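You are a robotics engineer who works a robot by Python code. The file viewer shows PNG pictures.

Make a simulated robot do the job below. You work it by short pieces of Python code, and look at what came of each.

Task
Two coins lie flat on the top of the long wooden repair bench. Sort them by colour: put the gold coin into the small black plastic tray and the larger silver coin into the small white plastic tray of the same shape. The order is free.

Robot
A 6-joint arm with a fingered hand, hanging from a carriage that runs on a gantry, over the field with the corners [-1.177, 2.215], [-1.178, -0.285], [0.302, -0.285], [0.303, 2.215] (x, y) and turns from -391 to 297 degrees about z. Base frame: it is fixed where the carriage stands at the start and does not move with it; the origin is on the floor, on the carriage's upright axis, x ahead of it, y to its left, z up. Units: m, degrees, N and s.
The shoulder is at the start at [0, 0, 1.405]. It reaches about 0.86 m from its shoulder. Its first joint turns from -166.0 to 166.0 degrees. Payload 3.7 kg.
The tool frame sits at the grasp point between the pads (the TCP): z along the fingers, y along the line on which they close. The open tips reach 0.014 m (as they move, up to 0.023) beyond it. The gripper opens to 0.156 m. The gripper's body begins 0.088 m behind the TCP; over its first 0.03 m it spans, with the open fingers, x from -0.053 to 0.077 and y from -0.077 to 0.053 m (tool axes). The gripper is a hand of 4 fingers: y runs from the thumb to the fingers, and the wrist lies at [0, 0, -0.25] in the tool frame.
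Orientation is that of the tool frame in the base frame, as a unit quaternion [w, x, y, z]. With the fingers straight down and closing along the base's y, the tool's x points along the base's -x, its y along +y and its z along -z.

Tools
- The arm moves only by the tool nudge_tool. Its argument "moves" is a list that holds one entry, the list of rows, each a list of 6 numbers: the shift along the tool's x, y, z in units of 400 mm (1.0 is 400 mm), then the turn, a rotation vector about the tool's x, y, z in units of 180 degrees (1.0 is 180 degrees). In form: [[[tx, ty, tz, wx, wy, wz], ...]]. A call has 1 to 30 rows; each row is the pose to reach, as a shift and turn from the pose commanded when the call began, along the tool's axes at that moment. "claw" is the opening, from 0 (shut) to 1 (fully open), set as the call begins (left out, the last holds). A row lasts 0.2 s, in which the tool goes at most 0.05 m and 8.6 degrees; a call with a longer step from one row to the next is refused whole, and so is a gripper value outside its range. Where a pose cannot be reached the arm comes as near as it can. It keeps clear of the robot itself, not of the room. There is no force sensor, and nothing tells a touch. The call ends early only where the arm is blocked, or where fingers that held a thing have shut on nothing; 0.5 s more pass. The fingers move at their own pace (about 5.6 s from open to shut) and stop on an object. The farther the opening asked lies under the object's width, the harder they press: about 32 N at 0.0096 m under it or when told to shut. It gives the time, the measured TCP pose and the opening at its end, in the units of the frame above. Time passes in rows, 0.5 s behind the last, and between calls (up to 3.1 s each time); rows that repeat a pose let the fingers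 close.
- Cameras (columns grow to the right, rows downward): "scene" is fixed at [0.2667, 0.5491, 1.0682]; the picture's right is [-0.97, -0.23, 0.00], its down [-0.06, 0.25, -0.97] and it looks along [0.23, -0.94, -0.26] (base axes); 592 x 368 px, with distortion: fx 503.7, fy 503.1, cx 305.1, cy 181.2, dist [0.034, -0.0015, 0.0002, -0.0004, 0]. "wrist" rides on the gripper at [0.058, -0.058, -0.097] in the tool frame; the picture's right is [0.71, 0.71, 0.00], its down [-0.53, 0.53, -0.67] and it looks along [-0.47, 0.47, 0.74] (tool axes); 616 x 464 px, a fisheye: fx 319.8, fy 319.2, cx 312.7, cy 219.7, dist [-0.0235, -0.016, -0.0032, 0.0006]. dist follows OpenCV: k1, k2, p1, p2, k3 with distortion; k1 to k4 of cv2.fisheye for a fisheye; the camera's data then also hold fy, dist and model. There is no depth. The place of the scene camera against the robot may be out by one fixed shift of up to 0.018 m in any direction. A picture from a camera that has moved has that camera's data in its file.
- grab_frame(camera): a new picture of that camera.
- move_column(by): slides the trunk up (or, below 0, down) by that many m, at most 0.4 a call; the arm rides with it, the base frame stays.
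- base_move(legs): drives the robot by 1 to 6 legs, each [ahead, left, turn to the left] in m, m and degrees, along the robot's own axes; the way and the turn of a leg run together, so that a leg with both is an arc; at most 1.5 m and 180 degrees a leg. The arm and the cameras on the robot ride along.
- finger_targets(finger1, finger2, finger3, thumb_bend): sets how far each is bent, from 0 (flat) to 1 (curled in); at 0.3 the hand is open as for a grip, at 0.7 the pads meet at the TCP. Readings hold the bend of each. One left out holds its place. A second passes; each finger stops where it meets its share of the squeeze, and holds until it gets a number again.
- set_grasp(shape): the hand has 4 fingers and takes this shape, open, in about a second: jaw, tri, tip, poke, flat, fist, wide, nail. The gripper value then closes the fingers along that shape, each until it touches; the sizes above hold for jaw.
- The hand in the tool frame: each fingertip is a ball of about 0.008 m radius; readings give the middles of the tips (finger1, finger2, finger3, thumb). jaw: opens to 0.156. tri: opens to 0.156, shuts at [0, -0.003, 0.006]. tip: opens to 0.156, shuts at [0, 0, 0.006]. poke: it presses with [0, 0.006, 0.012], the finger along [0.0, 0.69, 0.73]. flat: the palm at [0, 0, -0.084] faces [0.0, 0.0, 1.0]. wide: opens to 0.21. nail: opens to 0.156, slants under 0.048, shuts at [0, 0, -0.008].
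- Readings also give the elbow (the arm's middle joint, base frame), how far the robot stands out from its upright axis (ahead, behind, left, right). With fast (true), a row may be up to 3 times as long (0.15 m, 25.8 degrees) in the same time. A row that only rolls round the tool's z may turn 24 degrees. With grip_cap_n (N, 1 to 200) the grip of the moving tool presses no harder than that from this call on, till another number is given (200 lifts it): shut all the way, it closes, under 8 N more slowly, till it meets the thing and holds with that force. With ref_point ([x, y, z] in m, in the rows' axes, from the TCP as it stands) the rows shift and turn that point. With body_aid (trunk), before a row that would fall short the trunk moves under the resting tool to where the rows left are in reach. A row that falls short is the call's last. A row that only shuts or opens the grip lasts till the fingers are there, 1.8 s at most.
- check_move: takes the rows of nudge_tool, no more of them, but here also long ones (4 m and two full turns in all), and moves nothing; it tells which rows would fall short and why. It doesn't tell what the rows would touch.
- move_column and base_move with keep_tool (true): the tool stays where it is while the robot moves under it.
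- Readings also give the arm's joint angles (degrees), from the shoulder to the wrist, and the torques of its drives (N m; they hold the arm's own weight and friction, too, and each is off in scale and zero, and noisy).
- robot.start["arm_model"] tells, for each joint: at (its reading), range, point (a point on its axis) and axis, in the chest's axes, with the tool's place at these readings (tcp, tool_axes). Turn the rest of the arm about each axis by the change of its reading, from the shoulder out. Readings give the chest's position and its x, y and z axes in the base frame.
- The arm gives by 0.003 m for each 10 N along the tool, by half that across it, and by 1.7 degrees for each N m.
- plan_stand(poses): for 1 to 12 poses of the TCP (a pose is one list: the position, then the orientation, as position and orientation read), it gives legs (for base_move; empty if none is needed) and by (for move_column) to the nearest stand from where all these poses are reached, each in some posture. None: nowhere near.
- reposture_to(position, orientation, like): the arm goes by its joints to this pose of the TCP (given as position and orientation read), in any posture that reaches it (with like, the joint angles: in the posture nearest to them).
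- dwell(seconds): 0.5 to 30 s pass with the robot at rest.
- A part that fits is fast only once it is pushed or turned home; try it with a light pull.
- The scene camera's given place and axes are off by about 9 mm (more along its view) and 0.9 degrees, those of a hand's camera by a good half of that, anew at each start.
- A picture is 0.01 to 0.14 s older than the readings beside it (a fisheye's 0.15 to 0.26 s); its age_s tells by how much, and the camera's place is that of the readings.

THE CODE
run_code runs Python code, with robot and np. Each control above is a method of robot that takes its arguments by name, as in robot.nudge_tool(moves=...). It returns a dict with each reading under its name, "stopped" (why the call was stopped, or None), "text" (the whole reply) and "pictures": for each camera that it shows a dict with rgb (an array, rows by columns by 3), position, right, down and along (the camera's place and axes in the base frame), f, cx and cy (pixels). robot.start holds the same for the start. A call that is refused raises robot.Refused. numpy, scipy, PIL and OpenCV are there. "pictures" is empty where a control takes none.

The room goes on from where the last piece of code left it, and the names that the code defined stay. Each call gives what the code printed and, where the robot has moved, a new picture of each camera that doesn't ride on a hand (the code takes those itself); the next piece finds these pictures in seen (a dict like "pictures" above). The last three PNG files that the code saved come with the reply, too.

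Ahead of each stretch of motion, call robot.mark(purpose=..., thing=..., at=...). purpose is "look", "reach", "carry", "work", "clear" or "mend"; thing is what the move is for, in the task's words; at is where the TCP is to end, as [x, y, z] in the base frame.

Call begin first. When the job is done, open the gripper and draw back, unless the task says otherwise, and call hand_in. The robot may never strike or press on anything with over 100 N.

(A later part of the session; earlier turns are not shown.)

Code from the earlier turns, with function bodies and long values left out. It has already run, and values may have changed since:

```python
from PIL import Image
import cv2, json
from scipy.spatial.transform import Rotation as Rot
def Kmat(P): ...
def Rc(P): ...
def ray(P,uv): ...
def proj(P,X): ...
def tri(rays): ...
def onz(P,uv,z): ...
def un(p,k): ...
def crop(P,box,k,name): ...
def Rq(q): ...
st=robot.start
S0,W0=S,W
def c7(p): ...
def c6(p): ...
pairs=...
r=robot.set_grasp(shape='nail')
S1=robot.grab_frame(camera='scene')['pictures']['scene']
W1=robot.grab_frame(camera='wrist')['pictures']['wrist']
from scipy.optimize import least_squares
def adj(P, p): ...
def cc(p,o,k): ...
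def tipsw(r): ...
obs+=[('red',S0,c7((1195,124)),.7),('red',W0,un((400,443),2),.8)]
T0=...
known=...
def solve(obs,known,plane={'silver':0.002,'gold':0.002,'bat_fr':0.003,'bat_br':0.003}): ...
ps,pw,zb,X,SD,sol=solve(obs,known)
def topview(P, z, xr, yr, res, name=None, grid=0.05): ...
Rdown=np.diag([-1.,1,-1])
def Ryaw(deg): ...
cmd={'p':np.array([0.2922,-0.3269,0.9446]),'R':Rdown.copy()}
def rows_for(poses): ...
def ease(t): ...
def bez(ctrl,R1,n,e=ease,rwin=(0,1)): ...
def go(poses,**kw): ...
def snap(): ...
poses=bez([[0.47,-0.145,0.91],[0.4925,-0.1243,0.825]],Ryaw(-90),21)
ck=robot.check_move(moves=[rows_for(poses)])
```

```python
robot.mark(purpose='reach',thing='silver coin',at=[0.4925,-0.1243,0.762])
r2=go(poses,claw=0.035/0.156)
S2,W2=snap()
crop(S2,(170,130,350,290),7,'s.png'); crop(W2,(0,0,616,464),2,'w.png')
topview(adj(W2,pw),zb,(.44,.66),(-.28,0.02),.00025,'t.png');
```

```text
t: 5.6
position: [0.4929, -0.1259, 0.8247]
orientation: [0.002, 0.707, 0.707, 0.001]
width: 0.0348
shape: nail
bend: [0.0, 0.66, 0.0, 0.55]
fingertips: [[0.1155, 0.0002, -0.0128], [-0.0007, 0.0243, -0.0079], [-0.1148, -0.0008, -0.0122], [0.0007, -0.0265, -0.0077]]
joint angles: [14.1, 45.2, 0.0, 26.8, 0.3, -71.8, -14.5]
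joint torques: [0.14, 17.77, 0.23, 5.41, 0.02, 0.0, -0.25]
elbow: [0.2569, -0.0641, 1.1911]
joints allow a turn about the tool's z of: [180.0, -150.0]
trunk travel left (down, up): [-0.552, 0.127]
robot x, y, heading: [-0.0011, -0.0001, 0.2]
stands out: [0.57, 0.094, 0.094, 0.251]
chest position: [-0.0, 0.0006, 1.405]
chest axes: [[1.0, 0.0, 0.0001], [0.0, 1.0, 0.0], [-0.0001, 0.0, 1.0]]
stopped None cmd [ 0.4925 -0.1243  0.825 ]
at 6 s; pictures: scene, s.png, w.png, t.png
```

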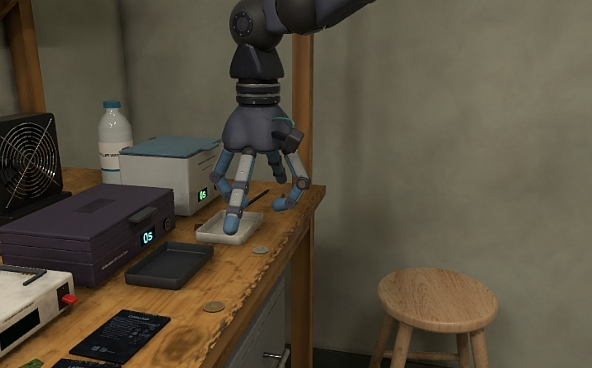

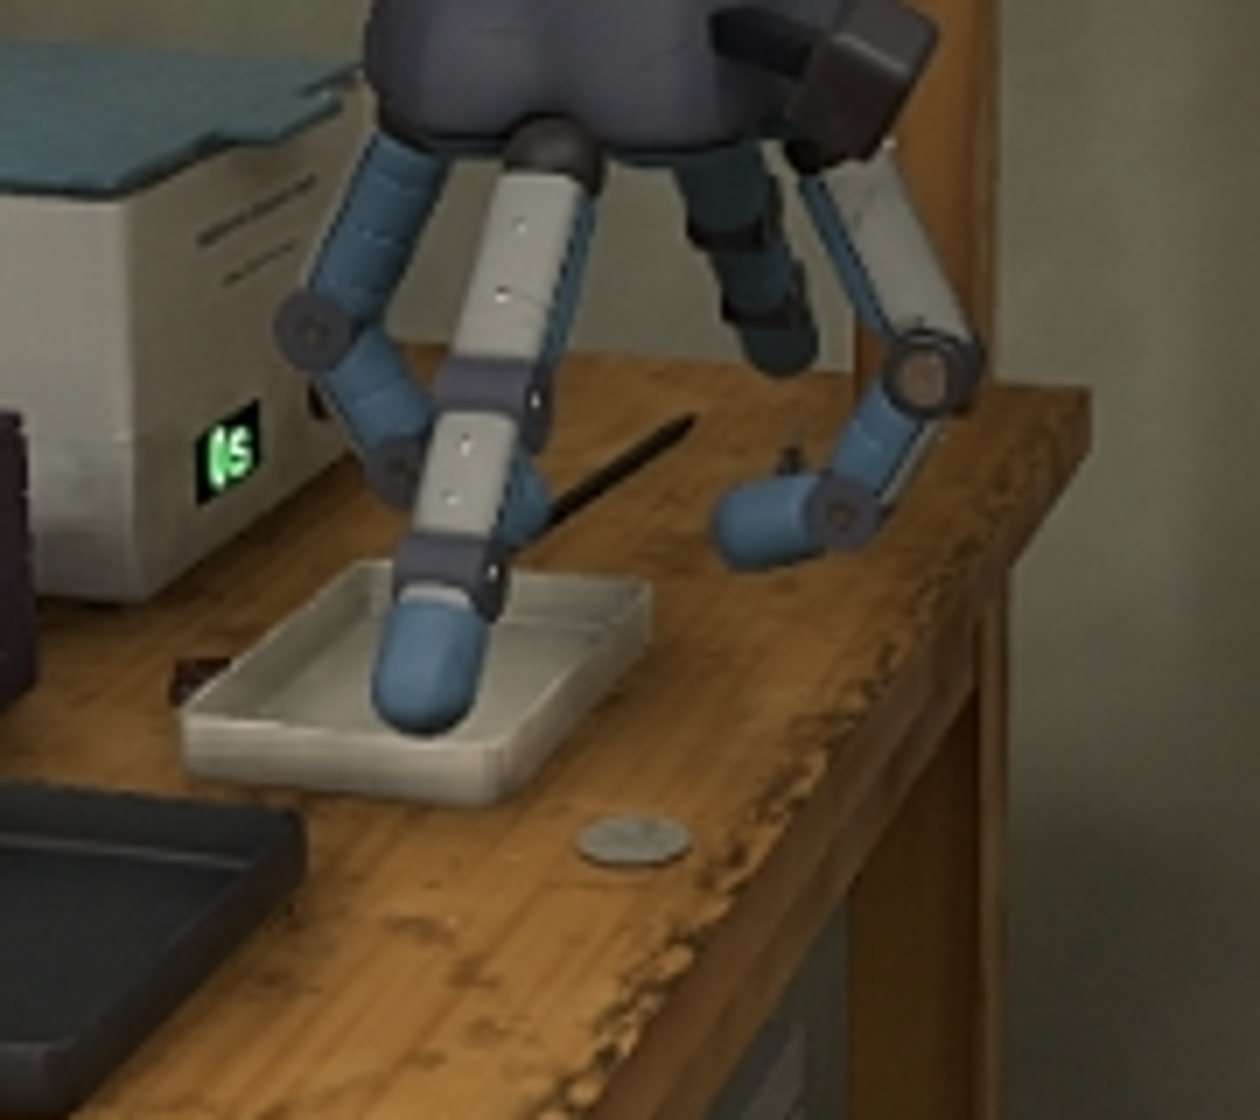

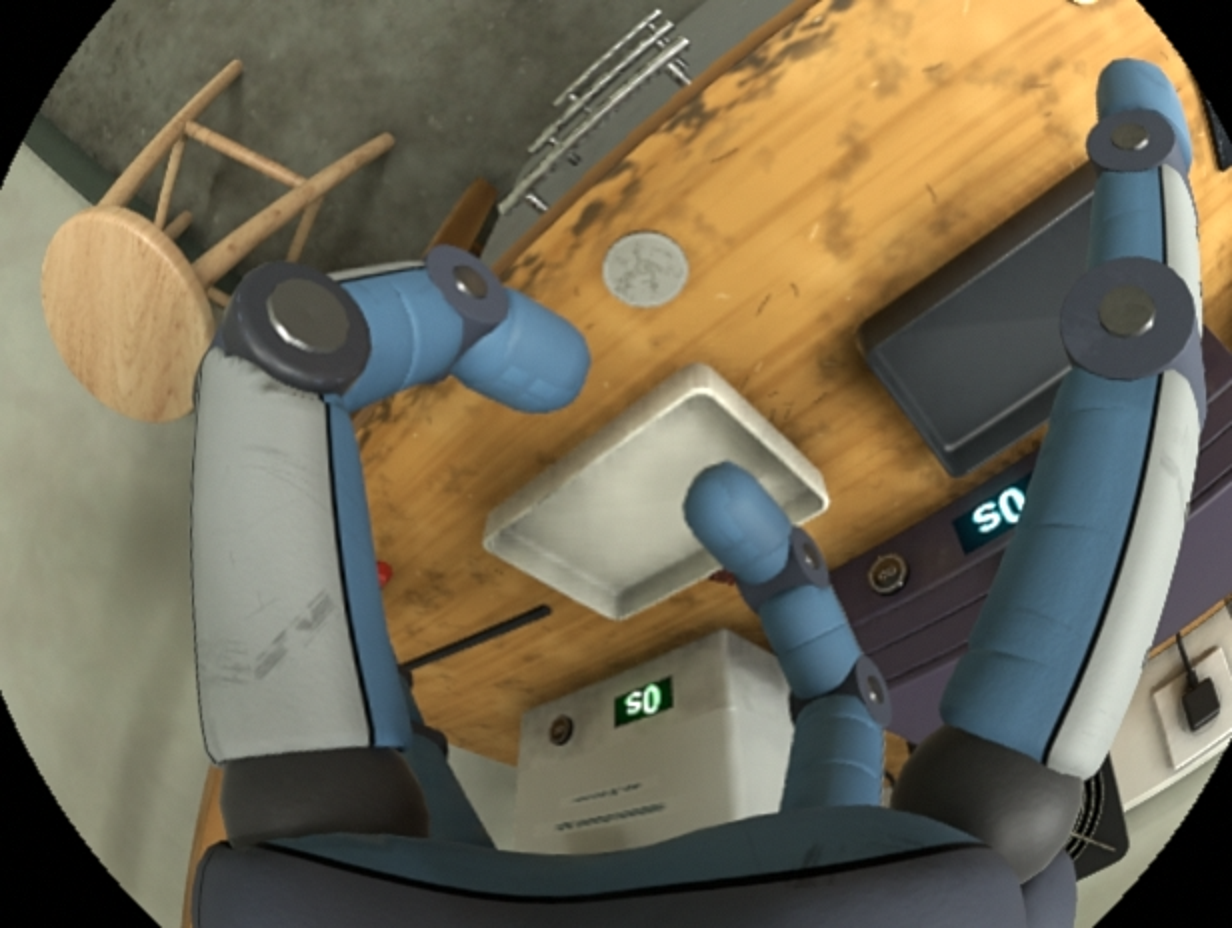

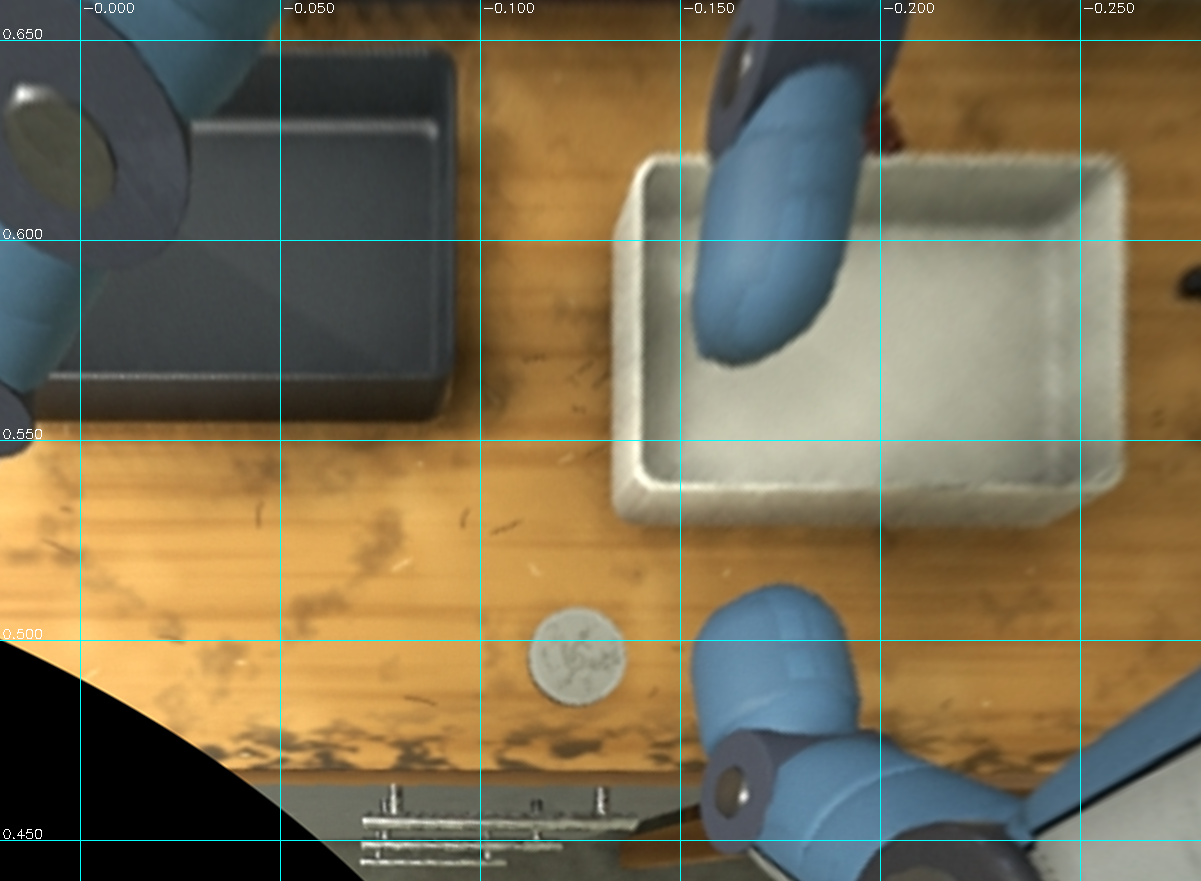

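```python
crop(W2,(220,100,460,320),6,'w.png')
crop(W1,(190,210,370,350),8,'t.png')
print(W2['position'],Rc(W2))
A=adj(W2,pw)
im=np.array(Image.fromarray(W2['rgb']).crop((220,100,460,320)).resize((1440,1320),Image.BICUBIC))
def sphere_outline(P,C,r,n=40):
    d=C-P['position']; D=np.linalg.norm(d); d/=D; a=np.cross(d,[0,1,0.3]);a/=np.linalg.norm(a);b=np.cross(d,a)
    rr=r*D/np.sqrt(D*D-r*r); t=np.linspace(0,2*np.pi,n,endpoint=False)
    return proj(P,C+rr*(np.outer(np.cos(t),a)+np.outer(np.sin(t),b)))
for y in(-.0254,.0254):
    C=np.array(r2['position'])+Rq(r2['orientation'])@[0,y,-.0078]
    for u in sphere_outline(A,C,.008): cv2.circle(im,(int((u[0]-220+.5)*6),int((u[1]-100+.5)*6)),2,(255,0,0),-1)
Image.fromarray(im).save('w.png')
```

```text
[ 0.4346 -0.0674  0.9229] [[ 0.7061  0.5261  0.4739]
 [ 0.7081 -0.523  -0.4744]
 [-0.0017  0.6705 -0.7419]]
at 6 s; pictures: t.png, w.png
```

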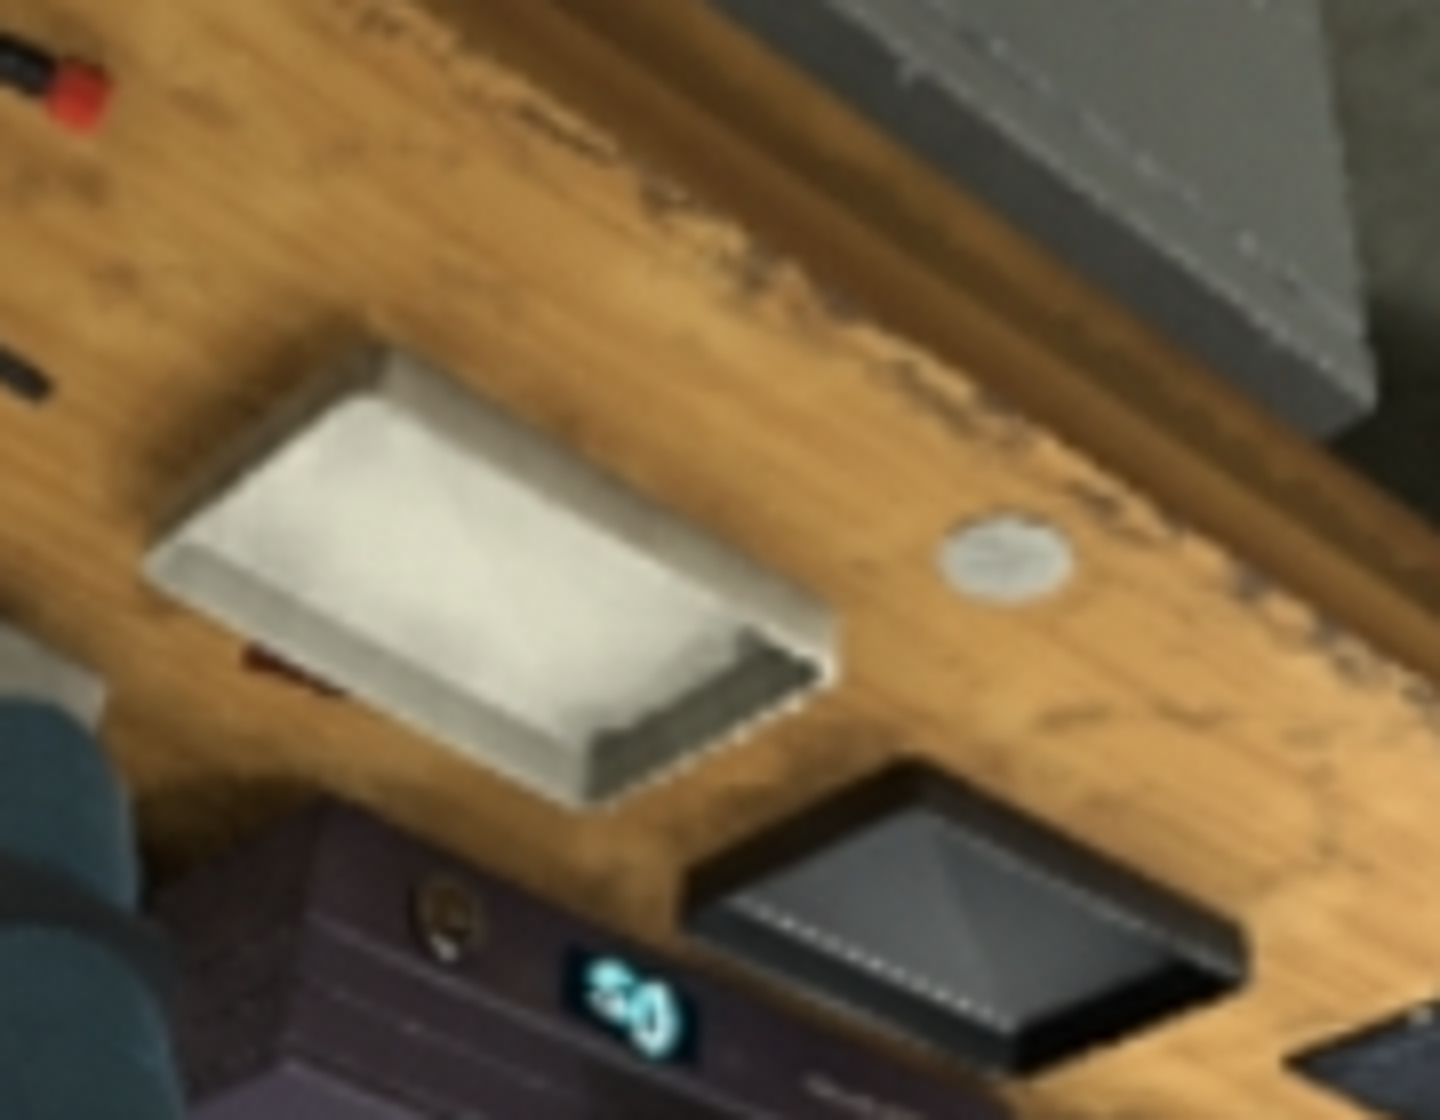

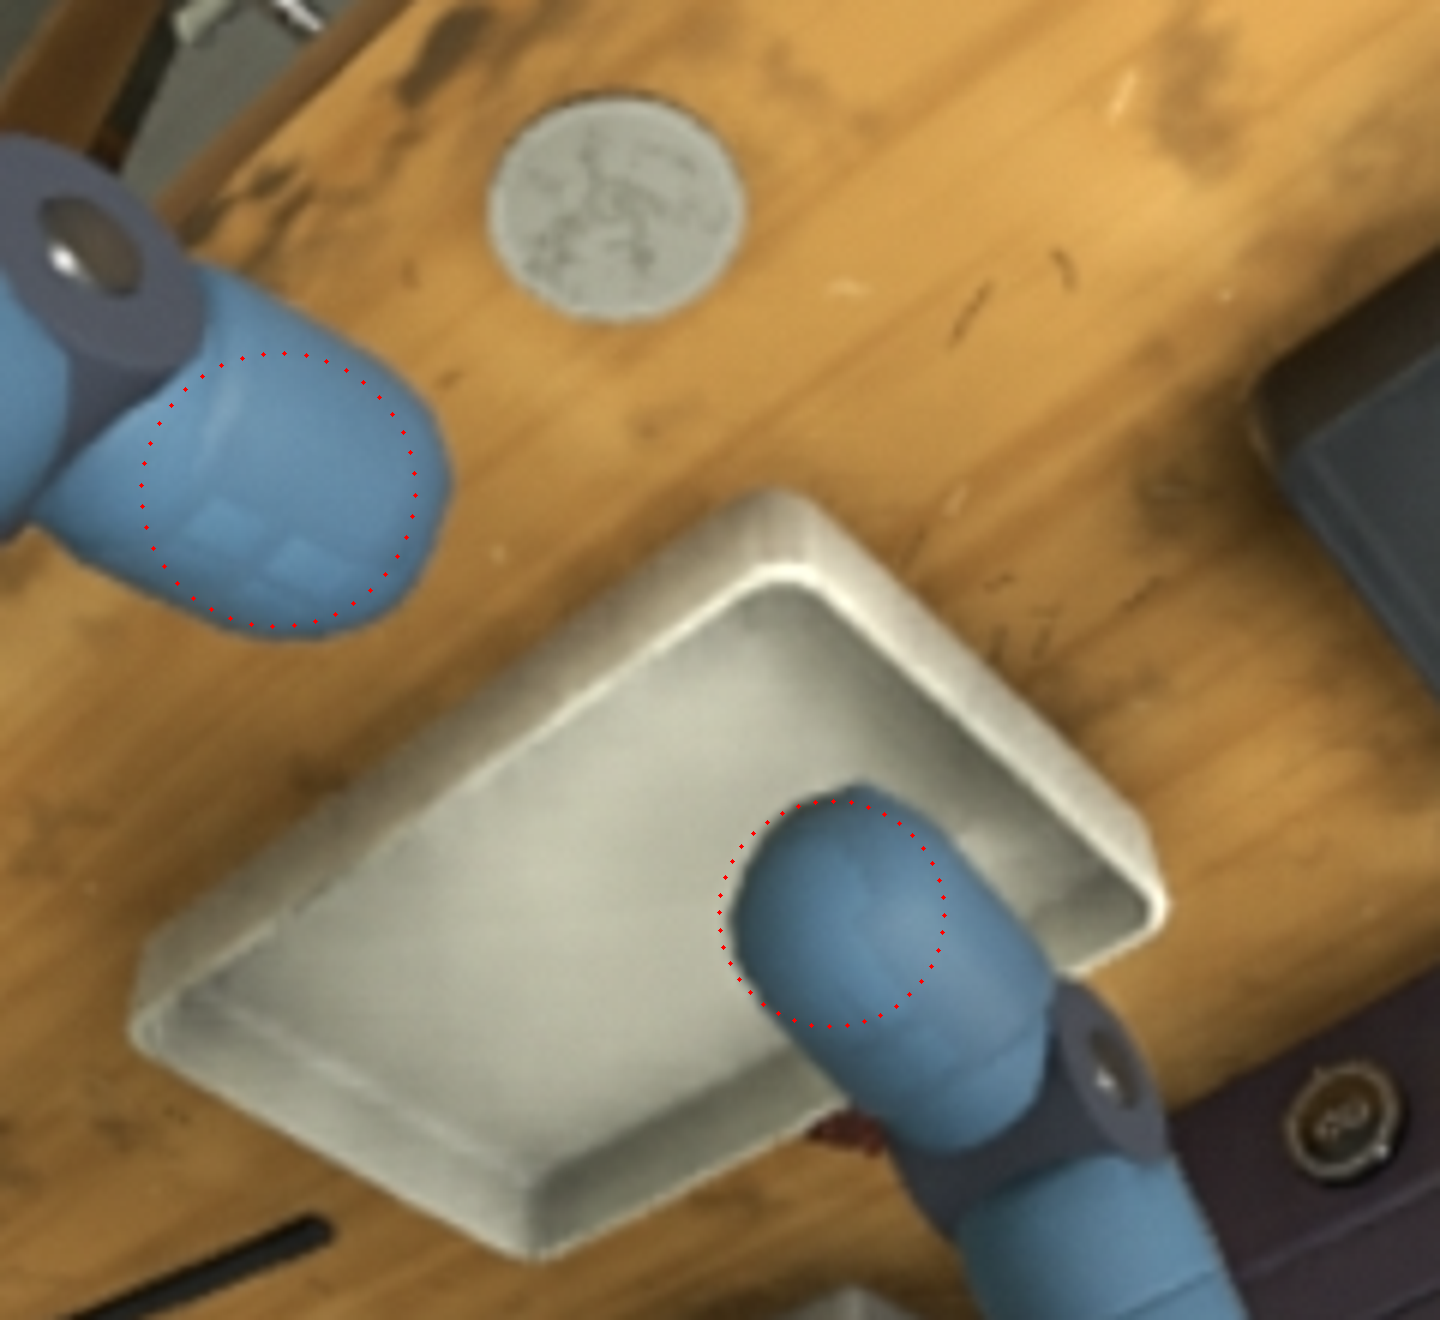

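```python
w2=lambda p: cc(p,(220,100),6); w1=lambda p: cc(p,(190,210),8); s2=lambda p: cc(p,(170,130),7)
obs=[o for o in obs if not(o[0]=='w_fr' and o[1] is W0)]
obs+=[('silver',W2,w2((617,209)),.3),('w_fr',W1,w1((368,396)),1.3),('w_fr',W2,w2((138,1028)),1.3),('w_fl',W2,w2((785,570)),1.3),('w_bl',W2,w2((1160,908)),1.3),
('w_br',W2,w2((535,1255)),1.3),('w_br',W1,w1((148,568)),1.3),('w_br',S0,c7((785,142)),1.3),('knob',W2,w2((1343,1120)),1.),
('spud',W2,w2((328,1228)),1.),('spud',W1,w1((44,392)),1.),('gdisp',W2,un((644,702),2),1.),('gdisp',S2,s2((229,453)),.7),
('b_br',W2,un((955,476),2),1.3),('b_fr',W2,un((868,351),2),1.3)]
T2=np.array(r2['position'])+np.array([[.115,0,-.0125],[0,.0254,-.0078],[-.115,0,-.0125],[0,-.0254,-.0078]])@Rq(r2['orientation']).T
known+=[(T2[0],S2,s2((423,685)),.6),(T2[2],S2,s2((781,341)),.6),(T2[3],S2,s2((755,527)),.6),(T2[3],W2,w2((298,497)),2),(T2[1],W2,w2((843,915)),2)]
plane={'silver':0.0018,'gold':0.0018,'bat_fr':0.003,'bat_br':0.003}
ps,pw,zb,X,SD,sol=solve(obs,known,plane)
def tvg(P,c,h,res=.0005,blur=1.5):
    im=topview(P,zb,(c[0]-h,c[0]+h),(c[1]-h,c[1]+h),res,grid=None).astype(np.float32).mean(2)
    im=np.log(im+5); return cv2.GaussianBlur(im,(0,0),blur)-cv2.GaussianBlur(im,(0,0),14)
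def match(Pa,Pb,c,h=.016,m=.008,res=.0005):
    n=int(round(m/res))
    a=tvg(Pa,c,h+m,blur=2.5)[n:-n,n:-n]; b=tvg(Pb,c,h+m,blur=1)
    R=cv2.matchTemplate(b,a,cv2.TM_CCOEFF_NORMED); R2=cv2.resize(R,None,fx=5,fy=5,interpolation=cv2.INTER_CUBIC)
    i,j=np.unravel_index(R2.argmax(),R2.shape); i=(i+.5)/5-.5-n; j=(j+.5)/5-.5-n
    return np.array([-i*res,-j*res]),R2.max()
tex=[];pl=dict(plane)
for k,c in enumerate([(.519,-.073),(.497,-.033),(.535,-.042),(.485,-.07),(.487,-.02),(.52,0.0),(.565,-.115)]):
    got=False
    for nm,P,p in(('W1',W1,pw),('S',S0,ps)):
        d,q=match(adj(W2,pw),adj(P,p),c); print(c,nm,d,round(q,2))
        if q>.7: tex.append(('t%d'%k,P,proj(adj(P,p),[*(c+d),zb])[0],.5)); got=True
    if got: tex.append(('t%d'%k,W2,proj(adj(W2,pw),[*c,zb])[0],.7)); pl['t%d'%k]=0
ps,pw,zb,X,SD,sol=solve(obs+tex,known,pl)
for n in X: print(n,X[n],SD[n])
print(sol.fun.round(1))
topview(adj(W2,pw),zb+.0018,(.455,.555),(-.19,-0.07),.0001,'t.png',grid=.01);
```

```text
scene [-0.0028  0.0037  0.023 ] [-0.8186  0.4554 -0.0999] wrist [-0.0025 -0.     -0.0009] [-0.1341 -0.032  -0.6935] z 0.7588 +- 0.0012 cost 11.497531456887021
(0.519, -0.073) W1 [0.0007 0.0007] 0.98
(0.519, -0.073) S [-0.0002 -0.0008] 0.98
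(0.497, -0.033) W1 [-0.0004  0.0027] 0.44
(0.497, -0.033) S [-0.0014  0.0009] 0.37
(0.535, -0.042) W1 [0.0023 0.0007] 0.91
(0.535, -0.042) S [-0.     -0.0012] 0.74
(0.485, -0.07) W1 [0.0008 0.0006] 0.91
(0.485, -0.07) S [-0.0005 -0.0007] 0.95
(0.487, -0.02) W1 [-0.0052 -0.0082] 0.31
(0.487, -0.02) S [0.0002 0.0023] 0.34
(0.52, 0.0) W1 [0.0007 0.0002] 0.84
(0.52, 0.0) S [-0.0002 -0.0007] 0.83
(0.565, -0.115) W1 [0.0082 0.0007] 0.62
(0.565, -0.115) S [-0.0003  0.0072] 0.24
scene [-0.0034  0.004   0.0233] [-0.7903  0.4891 -0.084 ] wrist [-0.0027 -0.0001 -0.0009] [-0.1449  0.0365 -0.6993] z 0.7593 +- 0.0009 cost 13.404980771227445
b_bl [0.6251 0.0164 0.7748] [0.0021 0.0023 0.002 ]
b_br [ 0.6247 -0.0898  0.7745] [0.0021 0.0012 0.0018]
b_fl [0.5531 0.0143 0.7734] [0.0019 0.0024 0.0019]
b_fr [ 0.5524 -0.0888  0.7739] [0.0016 0.001  0.002 ]
bat_br [0.5913 0.0756 0.7625] [0.0016 0.0015 0.0013]
bat_fr [0.531  0.0795 0.7608] [0.0014 0.0016 0.0014]
disp [ 0.6492 -0.0811  0.7835] [0.0022 0.0023 0.002 ]
gdisp [ 0.6496 -0.2709  0.7904] [0.0035 0.004  0.0025]
gold [0.4959 0.0428 0.761 ] [0.0011 0.0012 0.001 ]
knob [ 0.6459 -0.1335  0.784 ] [0.0021 0.0013 0.0016]
red [ 0.5148 -0.3067  0.7645] [0.0014 0.0011 0.0015]
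silver [ 0.4939 -0.1237  0.761 ] [0.0005 0.0006 0.0009]
spud [ 0.5871 -0.273   0.7623] [0.0014 0.0014 0.0016]
t0 [ 0.5187 -0.0729  0.7593] [0.0008 0.0007 0.0009]
t2 [ 0.5348 -0.0421  0.7594] [0.0009 0.0008 0.0009]
t3 [ 0.4847 -0.07    0.7593] [0.0007 0.0007 0.0009]
t5 [ 0.5197 -0.0001  0.7593] [0.0009 0.0009 0.0009]
w_bl [ 0.5993 -0.1336  0.7752] [0.0018 0.0013 0.0018]
w_br [ 0.5996 -0.2393  0.7756] [0.0017 0.0016 0.0017]
w_fl [ 0.5283 -0.134   0.7751] [0.0014 0.0012 0.0019]
w_fr [ 0.5276 -0.2388  0.7757] [0.0012 0.0015 0.0015]
[-0.3  0.  -0.2  0.5 -0.1 -0.3  0.3  0.  -0.3  0.2 -0.2 -0.1 -0.7  0.7
  0.3  0.3  0.1 -0.3  0.1  0.6 -0.2  1.9  0.2  0.2 -0.2  0.4  0.1  0.1
 -0.1  0.2  0.3  0.3 -0.5  0.7 -0.1 -0.4  0.3  0.1  0.1  0.2 -0.2  0.3
  0.1  0.1  0.  -0.3 -0.1 -0.1  0.1 -0.1  0.   0.  -0.   0.  -0.2 -0.1
 -0.2  0.4 -0.3 -0.2 -0.2 -0.4  0.2  0.3  0.1 -0.2 -0.3  0.2  0.3 -0.1
  0.1  0.1 -0.1 -0.3 -0.3  0.4 -0.1 -0.2 -0.1 -0.2  0.  -0.1 -0.2 -0.
 -0.1 -0.3 -0.2  0.  -0.  -0.1  1.1 -1.  -0.2  0.1 -0.   0.4  0.1 -0.4
 -0.5 -0.1 -0.1 -0.1  0.2 -0.2 -0.1 -0.1  0.   0.   0.7  0.2  0.2 -0.1
 -0.4 -0.5  0.3  0.   1.  -0.2  0.4  1.3  1.2  0.8  1.1  0.9 -0.4 -1.1
  0.1 -0.1 -0.   0.2 -0.1 -0.3 -1.   0.1  0.2  0.2  0.1  0.  -0.3  0.4
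  2.3 -1.1  0.7 -0.1 -0.8 -0.  -0.3 -0.4  0.1 -1.7]
at 6 s; pictures: t.png
```

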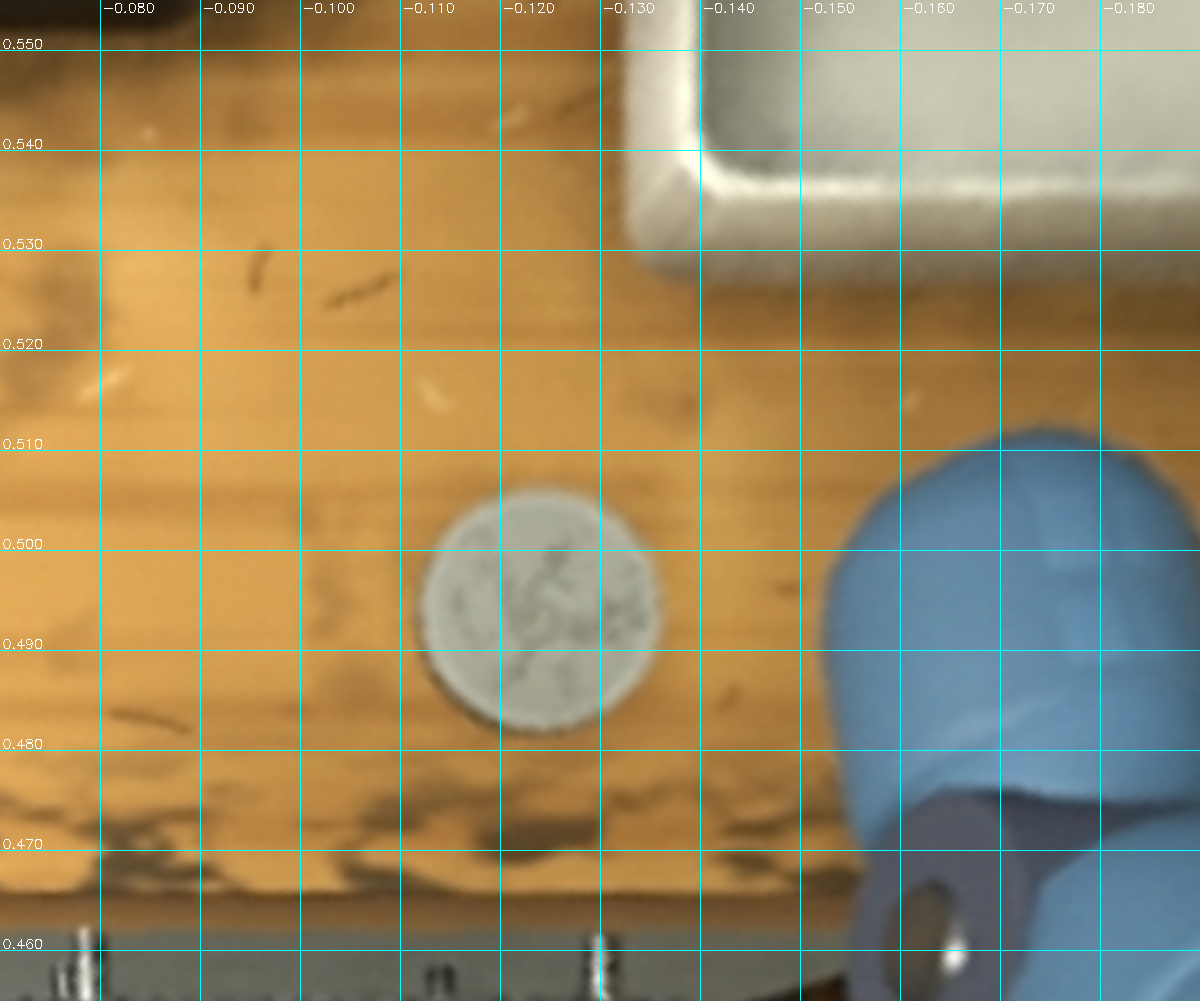

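```python
robot.mark(purpose='reach',thing='silver coin',at=[0.494,-0.124,0.759])
r3=go(bez([[0.4937,-0.1228,0.795],[0.4937,-0.1228,0.7642]],Ryaw(-81.5),8,rwin=(0,.55)))
S3,W3=snap()
crop(S3,(190,190,330,310),9,'s.png'); crop(W3,(220,120,440,320),6,'w.png')
print(tipsw(r3))
```

```text
t: 6.5
position: [0.4921, -0.123, 0.8177]
orientation: [0.002, 0.69, 0.724, 0.0]
width: 0.0348
shape: nail
bend: [0.0, 0.66, 0.0, 0.55]
fingertips: [[0.1155, 0.0002, -0.0128], [-0.0007, 0.0243, -0.0079], [-0.1148, -0.0008, -0.0122], [0.0007, -0.0265, -0.0077]]
joint angles: [14.0, 52.9, 0.0, 8.0, 0.2, -60.8, -17.0]
joint torques: [-0.39, 18.43, -0.38, 5.15, 0.15, 0.02, -0.17]
elbow: [0.2845, -0.0714, 1.2275]
out of reach, approached as far as the arm can: row 2 (row 2: the arm is stretched; short by 0.004 m and 1.0 degrees)
joints allow a turn about the tool's z of: [190.0, -150.0]
trunk travel left (down, up): [-0.552, 0.127]
robot x, y, heading: [-0.0011, -0.0001, 0.2]
stands out: [0.57, 0.094, 0.094, 0.25]
chest position: [-0.0001, 0.0006, 1.405]
chest axes: [[1.0, 0.0, 0.0], [0.0, 1.0, 0.0], [0.0, 0.0, 1.0]]
stopped None cmd [ 0.4937 -0.1228  0.7642]
[[ 0.4867 -0.0076  0.8302]
 [ 0.5164 -0.1225  0.8257]
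 [ 0.4968 -0.2377  0.8302]
 [ 0.4656 -0.1236  0.8253]]
at 6 s; pictures: scene, s.png, w.png
```

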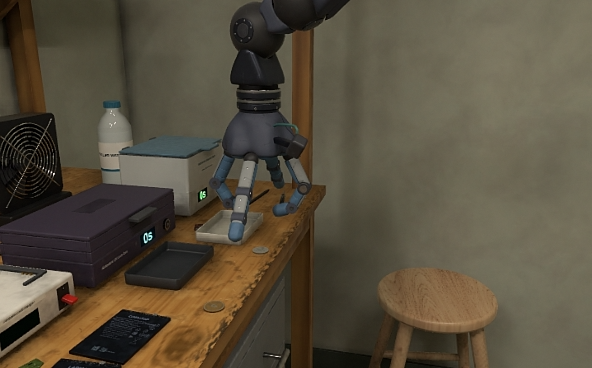

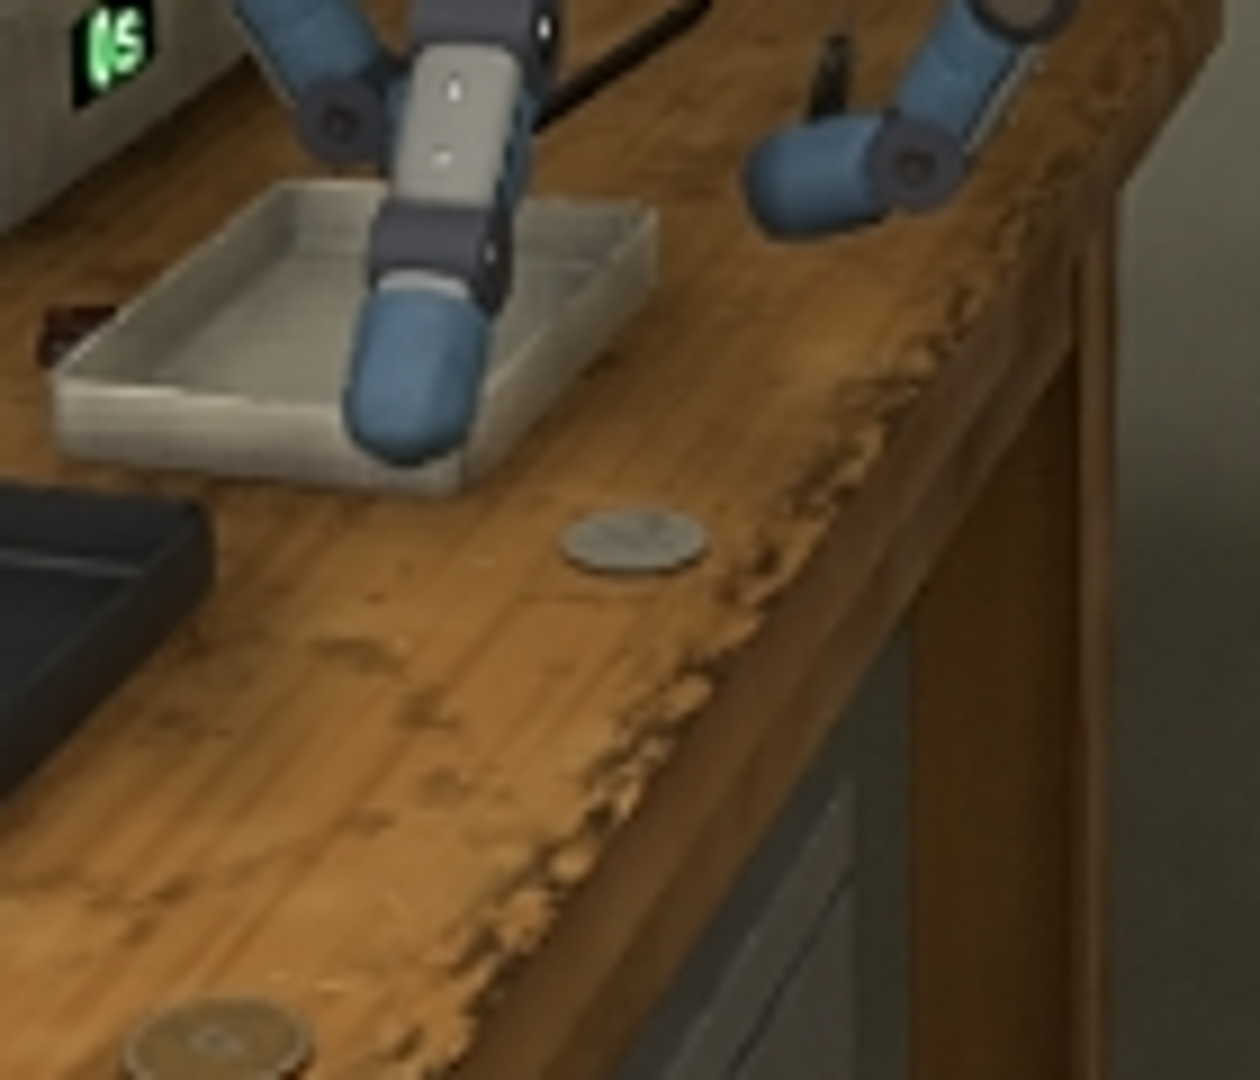

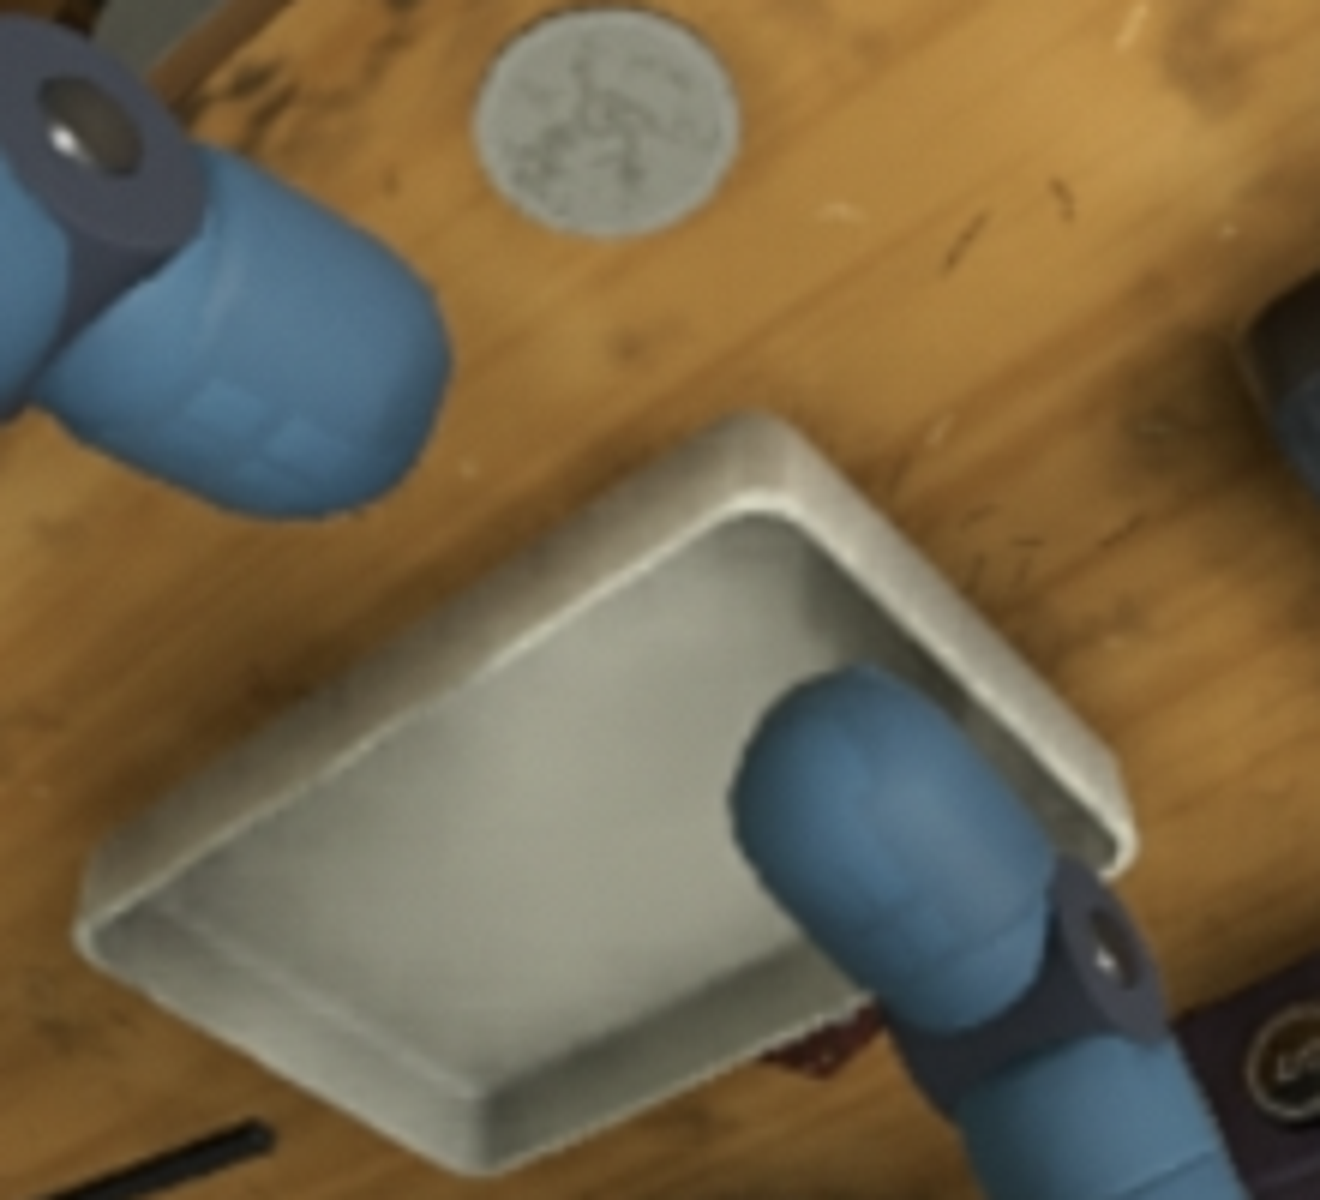

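```python
def go(poses,**kw):
    rows=rows_for(poses)
    ck=robot.check_move(moves=[rows])
    assert 'every row is in reach' in ck['text'], ck['text']
    r=robot.nudge_tool(moves=[rows],**kw)
    if r['stopped'] is None and 'out of reach' not in r['text']: cmd['p'],cmd['R']=np.array(poses[-1][0]),poses[-1][1]
    else: cmd['p'],cmd['R']=np.array(r['position']),Rq(r['orientation'])
    print(r['text']); print('stopped',r['stopped'],'cmd',cmd['p']); return r
cmd['p'],cmd['R']=np.array(r3['position']),Rq(r3['orientation'])
def quat(R): q=Rot.from_matrix(R).as_quat(); return [q[3],q[0],q[1],q[2]]
PP=[[*p,*quat(Ryaw(y))] for p,y in [((.494,-.124,.755),-81.5),((.564,-.186,.76),-90),((.496,.043,.755),-90),((.589,-.037,.76),-90),((.496,.043,.82),-90),((.5,-.037,.9),-90)]]
print(robot.plan_stand(poses=[[float(v) for v in p] for p in PP])['text'])
```

```text
legs: None
by: None
at 6 s; pictures: scene
```

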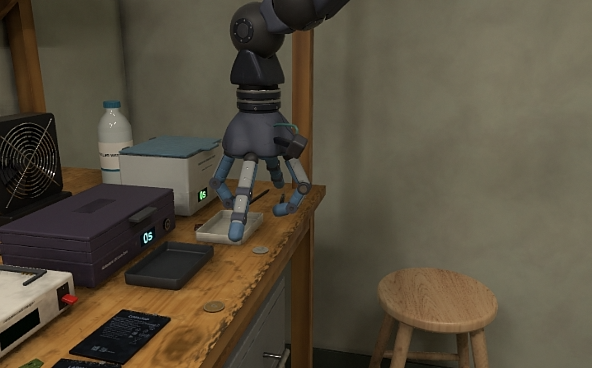

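```python
for p in PP: print(p[:3],robot.plan_stand(poses=[[float(v) for v in p]])['text'].replace('\n',' '))
print(robot.plan_stand(poses=[[float(v) for v in p] for p in PP[:4]])['text'])
am=robot.start['arm_model']
def fk(q):
    T=np.eye(4)
    for i in range(7):
        a=np.array(am['axis'][i]);
        if not a.any(): continue
        R=Rot.from_rotvec(a/np.linalg.norm(a)*np.radians(q[i]-am['at'][i])).as_matrix(); p=np.array(am['point'][i])
        M=np.eye(4);M[:3,:3]=R;M[:3,3]=p-R@p;T=T@M
    return T[:3,:3]@am['tcp']+T[:3,3],T[:3,:3]@np.array(am['tool_axes']).T
def ik(p,R,chest):
    def f(x):
        a,b=fk(np.insert(x,2,0)); return np.r_[(a+chest-p)*10,Rot.from_matrix(b.T@R).as_rotvec()]
    s=least_squares(f,[14,30,50,0,-80,-15.]); return s.x.round(0),round(s.cost,5)
for ch in [(.18,0,1.405),(.2,0,1.405),(0,0,1.05)]:
    print(ch)
    for p in PP: print('  ',ik(np.array(p[:3]),Rq(p[3:]),np.array(ch)))
```

```text
[0.494, -0.124, 0.755] legs: [[0.15, 0.0, 0.0]] by: -0.1
[0.564, -0.186, 0.76] legs: [[0.225, 0.0, 0.0]] by: -0.1
[0.496, 0.043, 0.755] legs: [[0.15, 0.0, 0.0]] by: -0.1
[0.589, -0.037, 0.76] legs: [[0.225, 0.0, 0.0]] by: -0.1
[0.496, 0.043, 0.82] legs: [[0.075, 0.0, 0.0]] by: -0.1
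[0.5, -0.037, 0.9] legs: [[0.15, 0.0, 0.0]] by: 0.0
legs: [[0.225, 0.0, 0.0]]
by: -0.1
(0.18, 0, 1.405)
   (array([ 22.,   7.,  76.,   0., -83., -30.]), np.float64(0.0))
   (array([ 26.,  26.,  49.,   0., -74., -26.]), np.float64(0.0))
   (array([ -8.,   4.,  80.,   0., -84.,   8.]), np.float64(0.0))
   (array([  5.,  22.,  55.,   0., -77.,  -5.]), np.float64(0.0))
   (array([ -8.,   3.,  95.,  -0., -98.,   8.]), np.float64(0.0))
   (array([   7.,    5.,  110.,   -0., -115.,   -7.]), np.float64(0.0))
(0.2, 0, 1.405)
   (array([ 23.,   4.,  80.,   0., -84., -31.]), np.float64(0.0))
   (array([ 27.,  22.,  56.,   0., -78., -27.]), np.float64(0.0))
   (array([ -8.,   1.,  84.,   0., -84.,   8.]), np.float64(0.0))
   (array([  5.,  18.,  62.,   0., -80.,  -5.]), np.float64(0.0))
   (array([ -8.,  -1.,  99.,  -0., -99.,   8.]), np.float64(0.0))
   (array([   7.,    2.,  114.,   -0., -116.,   -7.]), np.float64(0.0))
(0, 0, 1.05)
   (array([  14.,   50.,   80.,    0., -130.,  -23.]), np.float64(0.0))
   (array([  18.,   69.,   38.,   -0., -108.,  -18.]), np.float64(0.0))
   (array([  -5.,   49.,   84.,    0., -132.,    5.]), np.float64(0.0))
   (array([   4.,   68.,   41.,   -0., -109.,   -4.]), np.float64(0.0))
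   (array([  -5.,   56.,   84.,    0., -140.,    5.]), np.float64(0.0))
   (array([   4.,   67.,   80.,    0., -147.,   -4.]), np.float64(0.0))
at 6 s; pictures: scene
```

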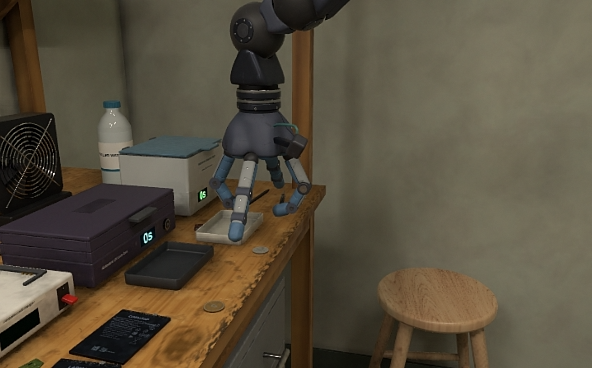

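```python
robot.mark(purpose='reach',thing='silver coin',at=[0.494,-0.124,0.759])
r4=robot.base_move(legs=[[0.19,0,0]],keep_tool=True); print(r4['text'])
S4,W4=snap()
cmd['p'],cmd['R']=np.array(r4['position']),Rq(r4['orientation'])
print(robot.check_move(moves=[[[0,0,0,0,0,0]]])['text']); print(tipsw(r4))
def coinfit(P,c,z,r0=.012,feat='sat',skip=None):
    c=np.array(c[:2],float); rgb=P['rgb'].astype(np.float32)
    F=(rgb[...,2]) if feat=='sat' else rgb.mean(2)
    for it in range(3):
        t=np.linspace(0,2*np.pi,72,endpoint=False); w=.004 if it==0 else .0015
        rr=np.linspace(r0-w,r0+w,81); pts=[]
        for a in t:
            G=np.c_[c[0]+rr*np.cos(a),c[1]+rr*np.sin(a),np.full(81,z)]; uv=proj(P,G).astype(np.float32)
            v=cv2.remap(F,uv[:,:1],uv[:,1:],cv2.INTER_CUBIC).ravel(); g=np.gradient(cv2.GaussianBlur(v[:,None],(0,0),3).ravel())
            pts.append(G[g.argmin(),:2])
        pts=np.array(pts); s=least_squares(lambda x:(np.linalg.norm(pts-x[:2],axis=1)-x[2])/.0002,[*c,r0],loss='cauchy',x_scale=.001); c=s.x[:2]; r0=s.x[2]
    return c,round(2*r0,5),round(np.median(abs(s.fun))*.2,3)
for P in(W2,W3,W4): print(coinfit(adj(P,pw),(.494,-.124),.761))
topview(adj(W4,pw),zb+.0018,(.455,.555),(-.19,-0.07),.0001,'t.png',grid=.01);
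```

```text
t: 7.2
position: [0.4929, -0.1242, 0.8186]
orientation: [0.002, 0.691, 0.723, 0.0]
width: 0.0348
shape: nail
bend: [0.0, 0.66, 0.0, 0.55]
fingertips: [[0.1155, 0.0002, -0.0128], [-0.0007, 0.0243, -0.0079], [-0.1148, -0.0008, -0.0122], [0.0007, -0.0265, -0.0077]]
joint angles: [14.2, 55.4, 0.0, 1.8, 0.1, -57.1, -17.0]
joint torques: [-0.15, 18.75, -0.34, 5.38, 0.06, -0.14, -0.23]
elbow: [0.2951, -0.0717, 1.2392]
trunk travel left (down, up): [-0.552, 0.127]
robot x, y, heading: [0.004, 0.0023, -0.4]
stands out: [0.567, 0.094, 0.094, 0.251]
chest position: [0.0046, -0.0002, 1.4048]
chest axes: [[1.0, 0.0, 0.0002], [0.0, 1.0, 0.0], [-0.0002, 0.0, 1.0]]
cut short: leg 1
every row is in reach
fingertips at the last pose, as now bent (base frame): [[0.487, -0.009, 0.829], [0.518, -0.123, 0.826], [0.498, -0.239, 0.83], [0.467, -0.125, 0.826]]
[[ 0.4878 -0.0088  0.8311]
 [ 0.5172 -0.1238  0.8266]
 [ 0.4973 -0.2389  0.8311]
 [ 0.4664 -0.1247  0.8262]]
(array([ 0.4941, -0.1241]), np.float64(0.02396), np.float64(0.096))
(array([ 0.4922, -0.1221]), np.float64(0.02373), np.float64(0.143))
(array([ 0.4939, -0.122 ]), np.float64(0.02374), np.float64(0.128))
at 7 s; pictures: scene, t.png
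```

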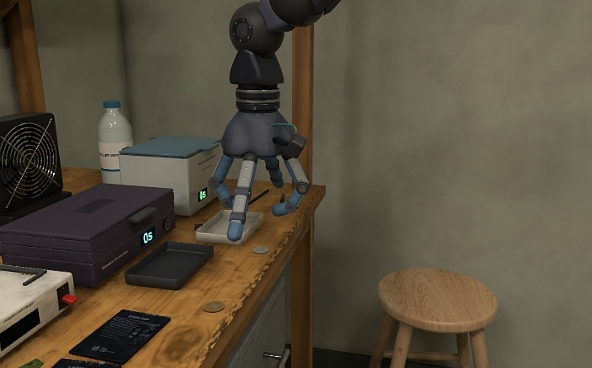

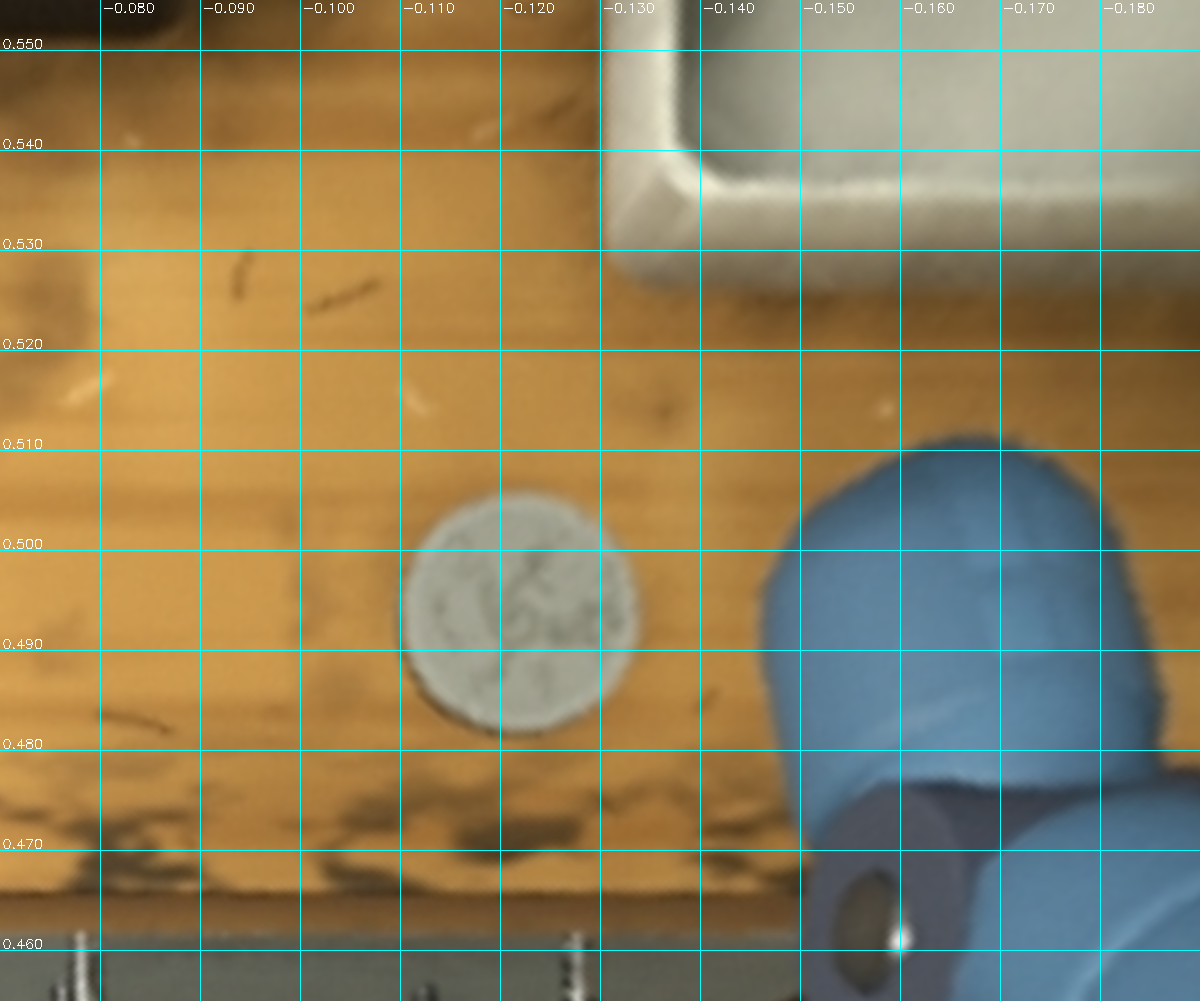

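```python
robot.mark(purpose='mend',thing='silver coin',at=[0.482,-0.122,0.832])
r5=go(bez([[0.482,-0.122,0.832]],Ryaw(-85),4))
robot.mark(purpose='reach',thing='silver coin',at=[0.494,-0.124,0.759])
r5=robot.base_move(legs=[[0.186,0,0]],keep_tool=True); print(r5['text'])
S5,W5=snap()
cmd['p'],cmd['R']=np.array(r5['position']),Rq(r5['orientation'])
print(robot.check_move(moves=[[[0,0,0,0,0,0]]])['text']); print(tipsw(r5))
print(coinfit(adj(W5,pw),(.494,-.124),.761))
```

```text
Traceback (most recent call last):
  File "code13", line 3, in <module>
    r5=go(bez([[0.482,-0.122,0.832]],Ryaw(-85),4))
  File "code10", line 5, in go
    assert 'every row is in reach' in ck['text'], ck['text']
           ^^^^^^^^^^^^^^^^^^^^^^^^^^^^^^^^^^^^^
AssertionError: would fall short: row 2, 3, 4 (row 2: joint 3 at its end (1 is at the shoulder); short by 0.008 m and 1.0 degrees; another posture of the arm reaches the last pose; with body_aid the robot looks for a place from which the rows are in reach)
fingertips at the last pose, as now bent (base frame): [[0.471, -0.007, 0.843], [0.507, -0.12, 0.839], [0.492, -0.236, 0.843], [0.456, -0.124, 0.839]]
at 7 s; pictures: scene
```

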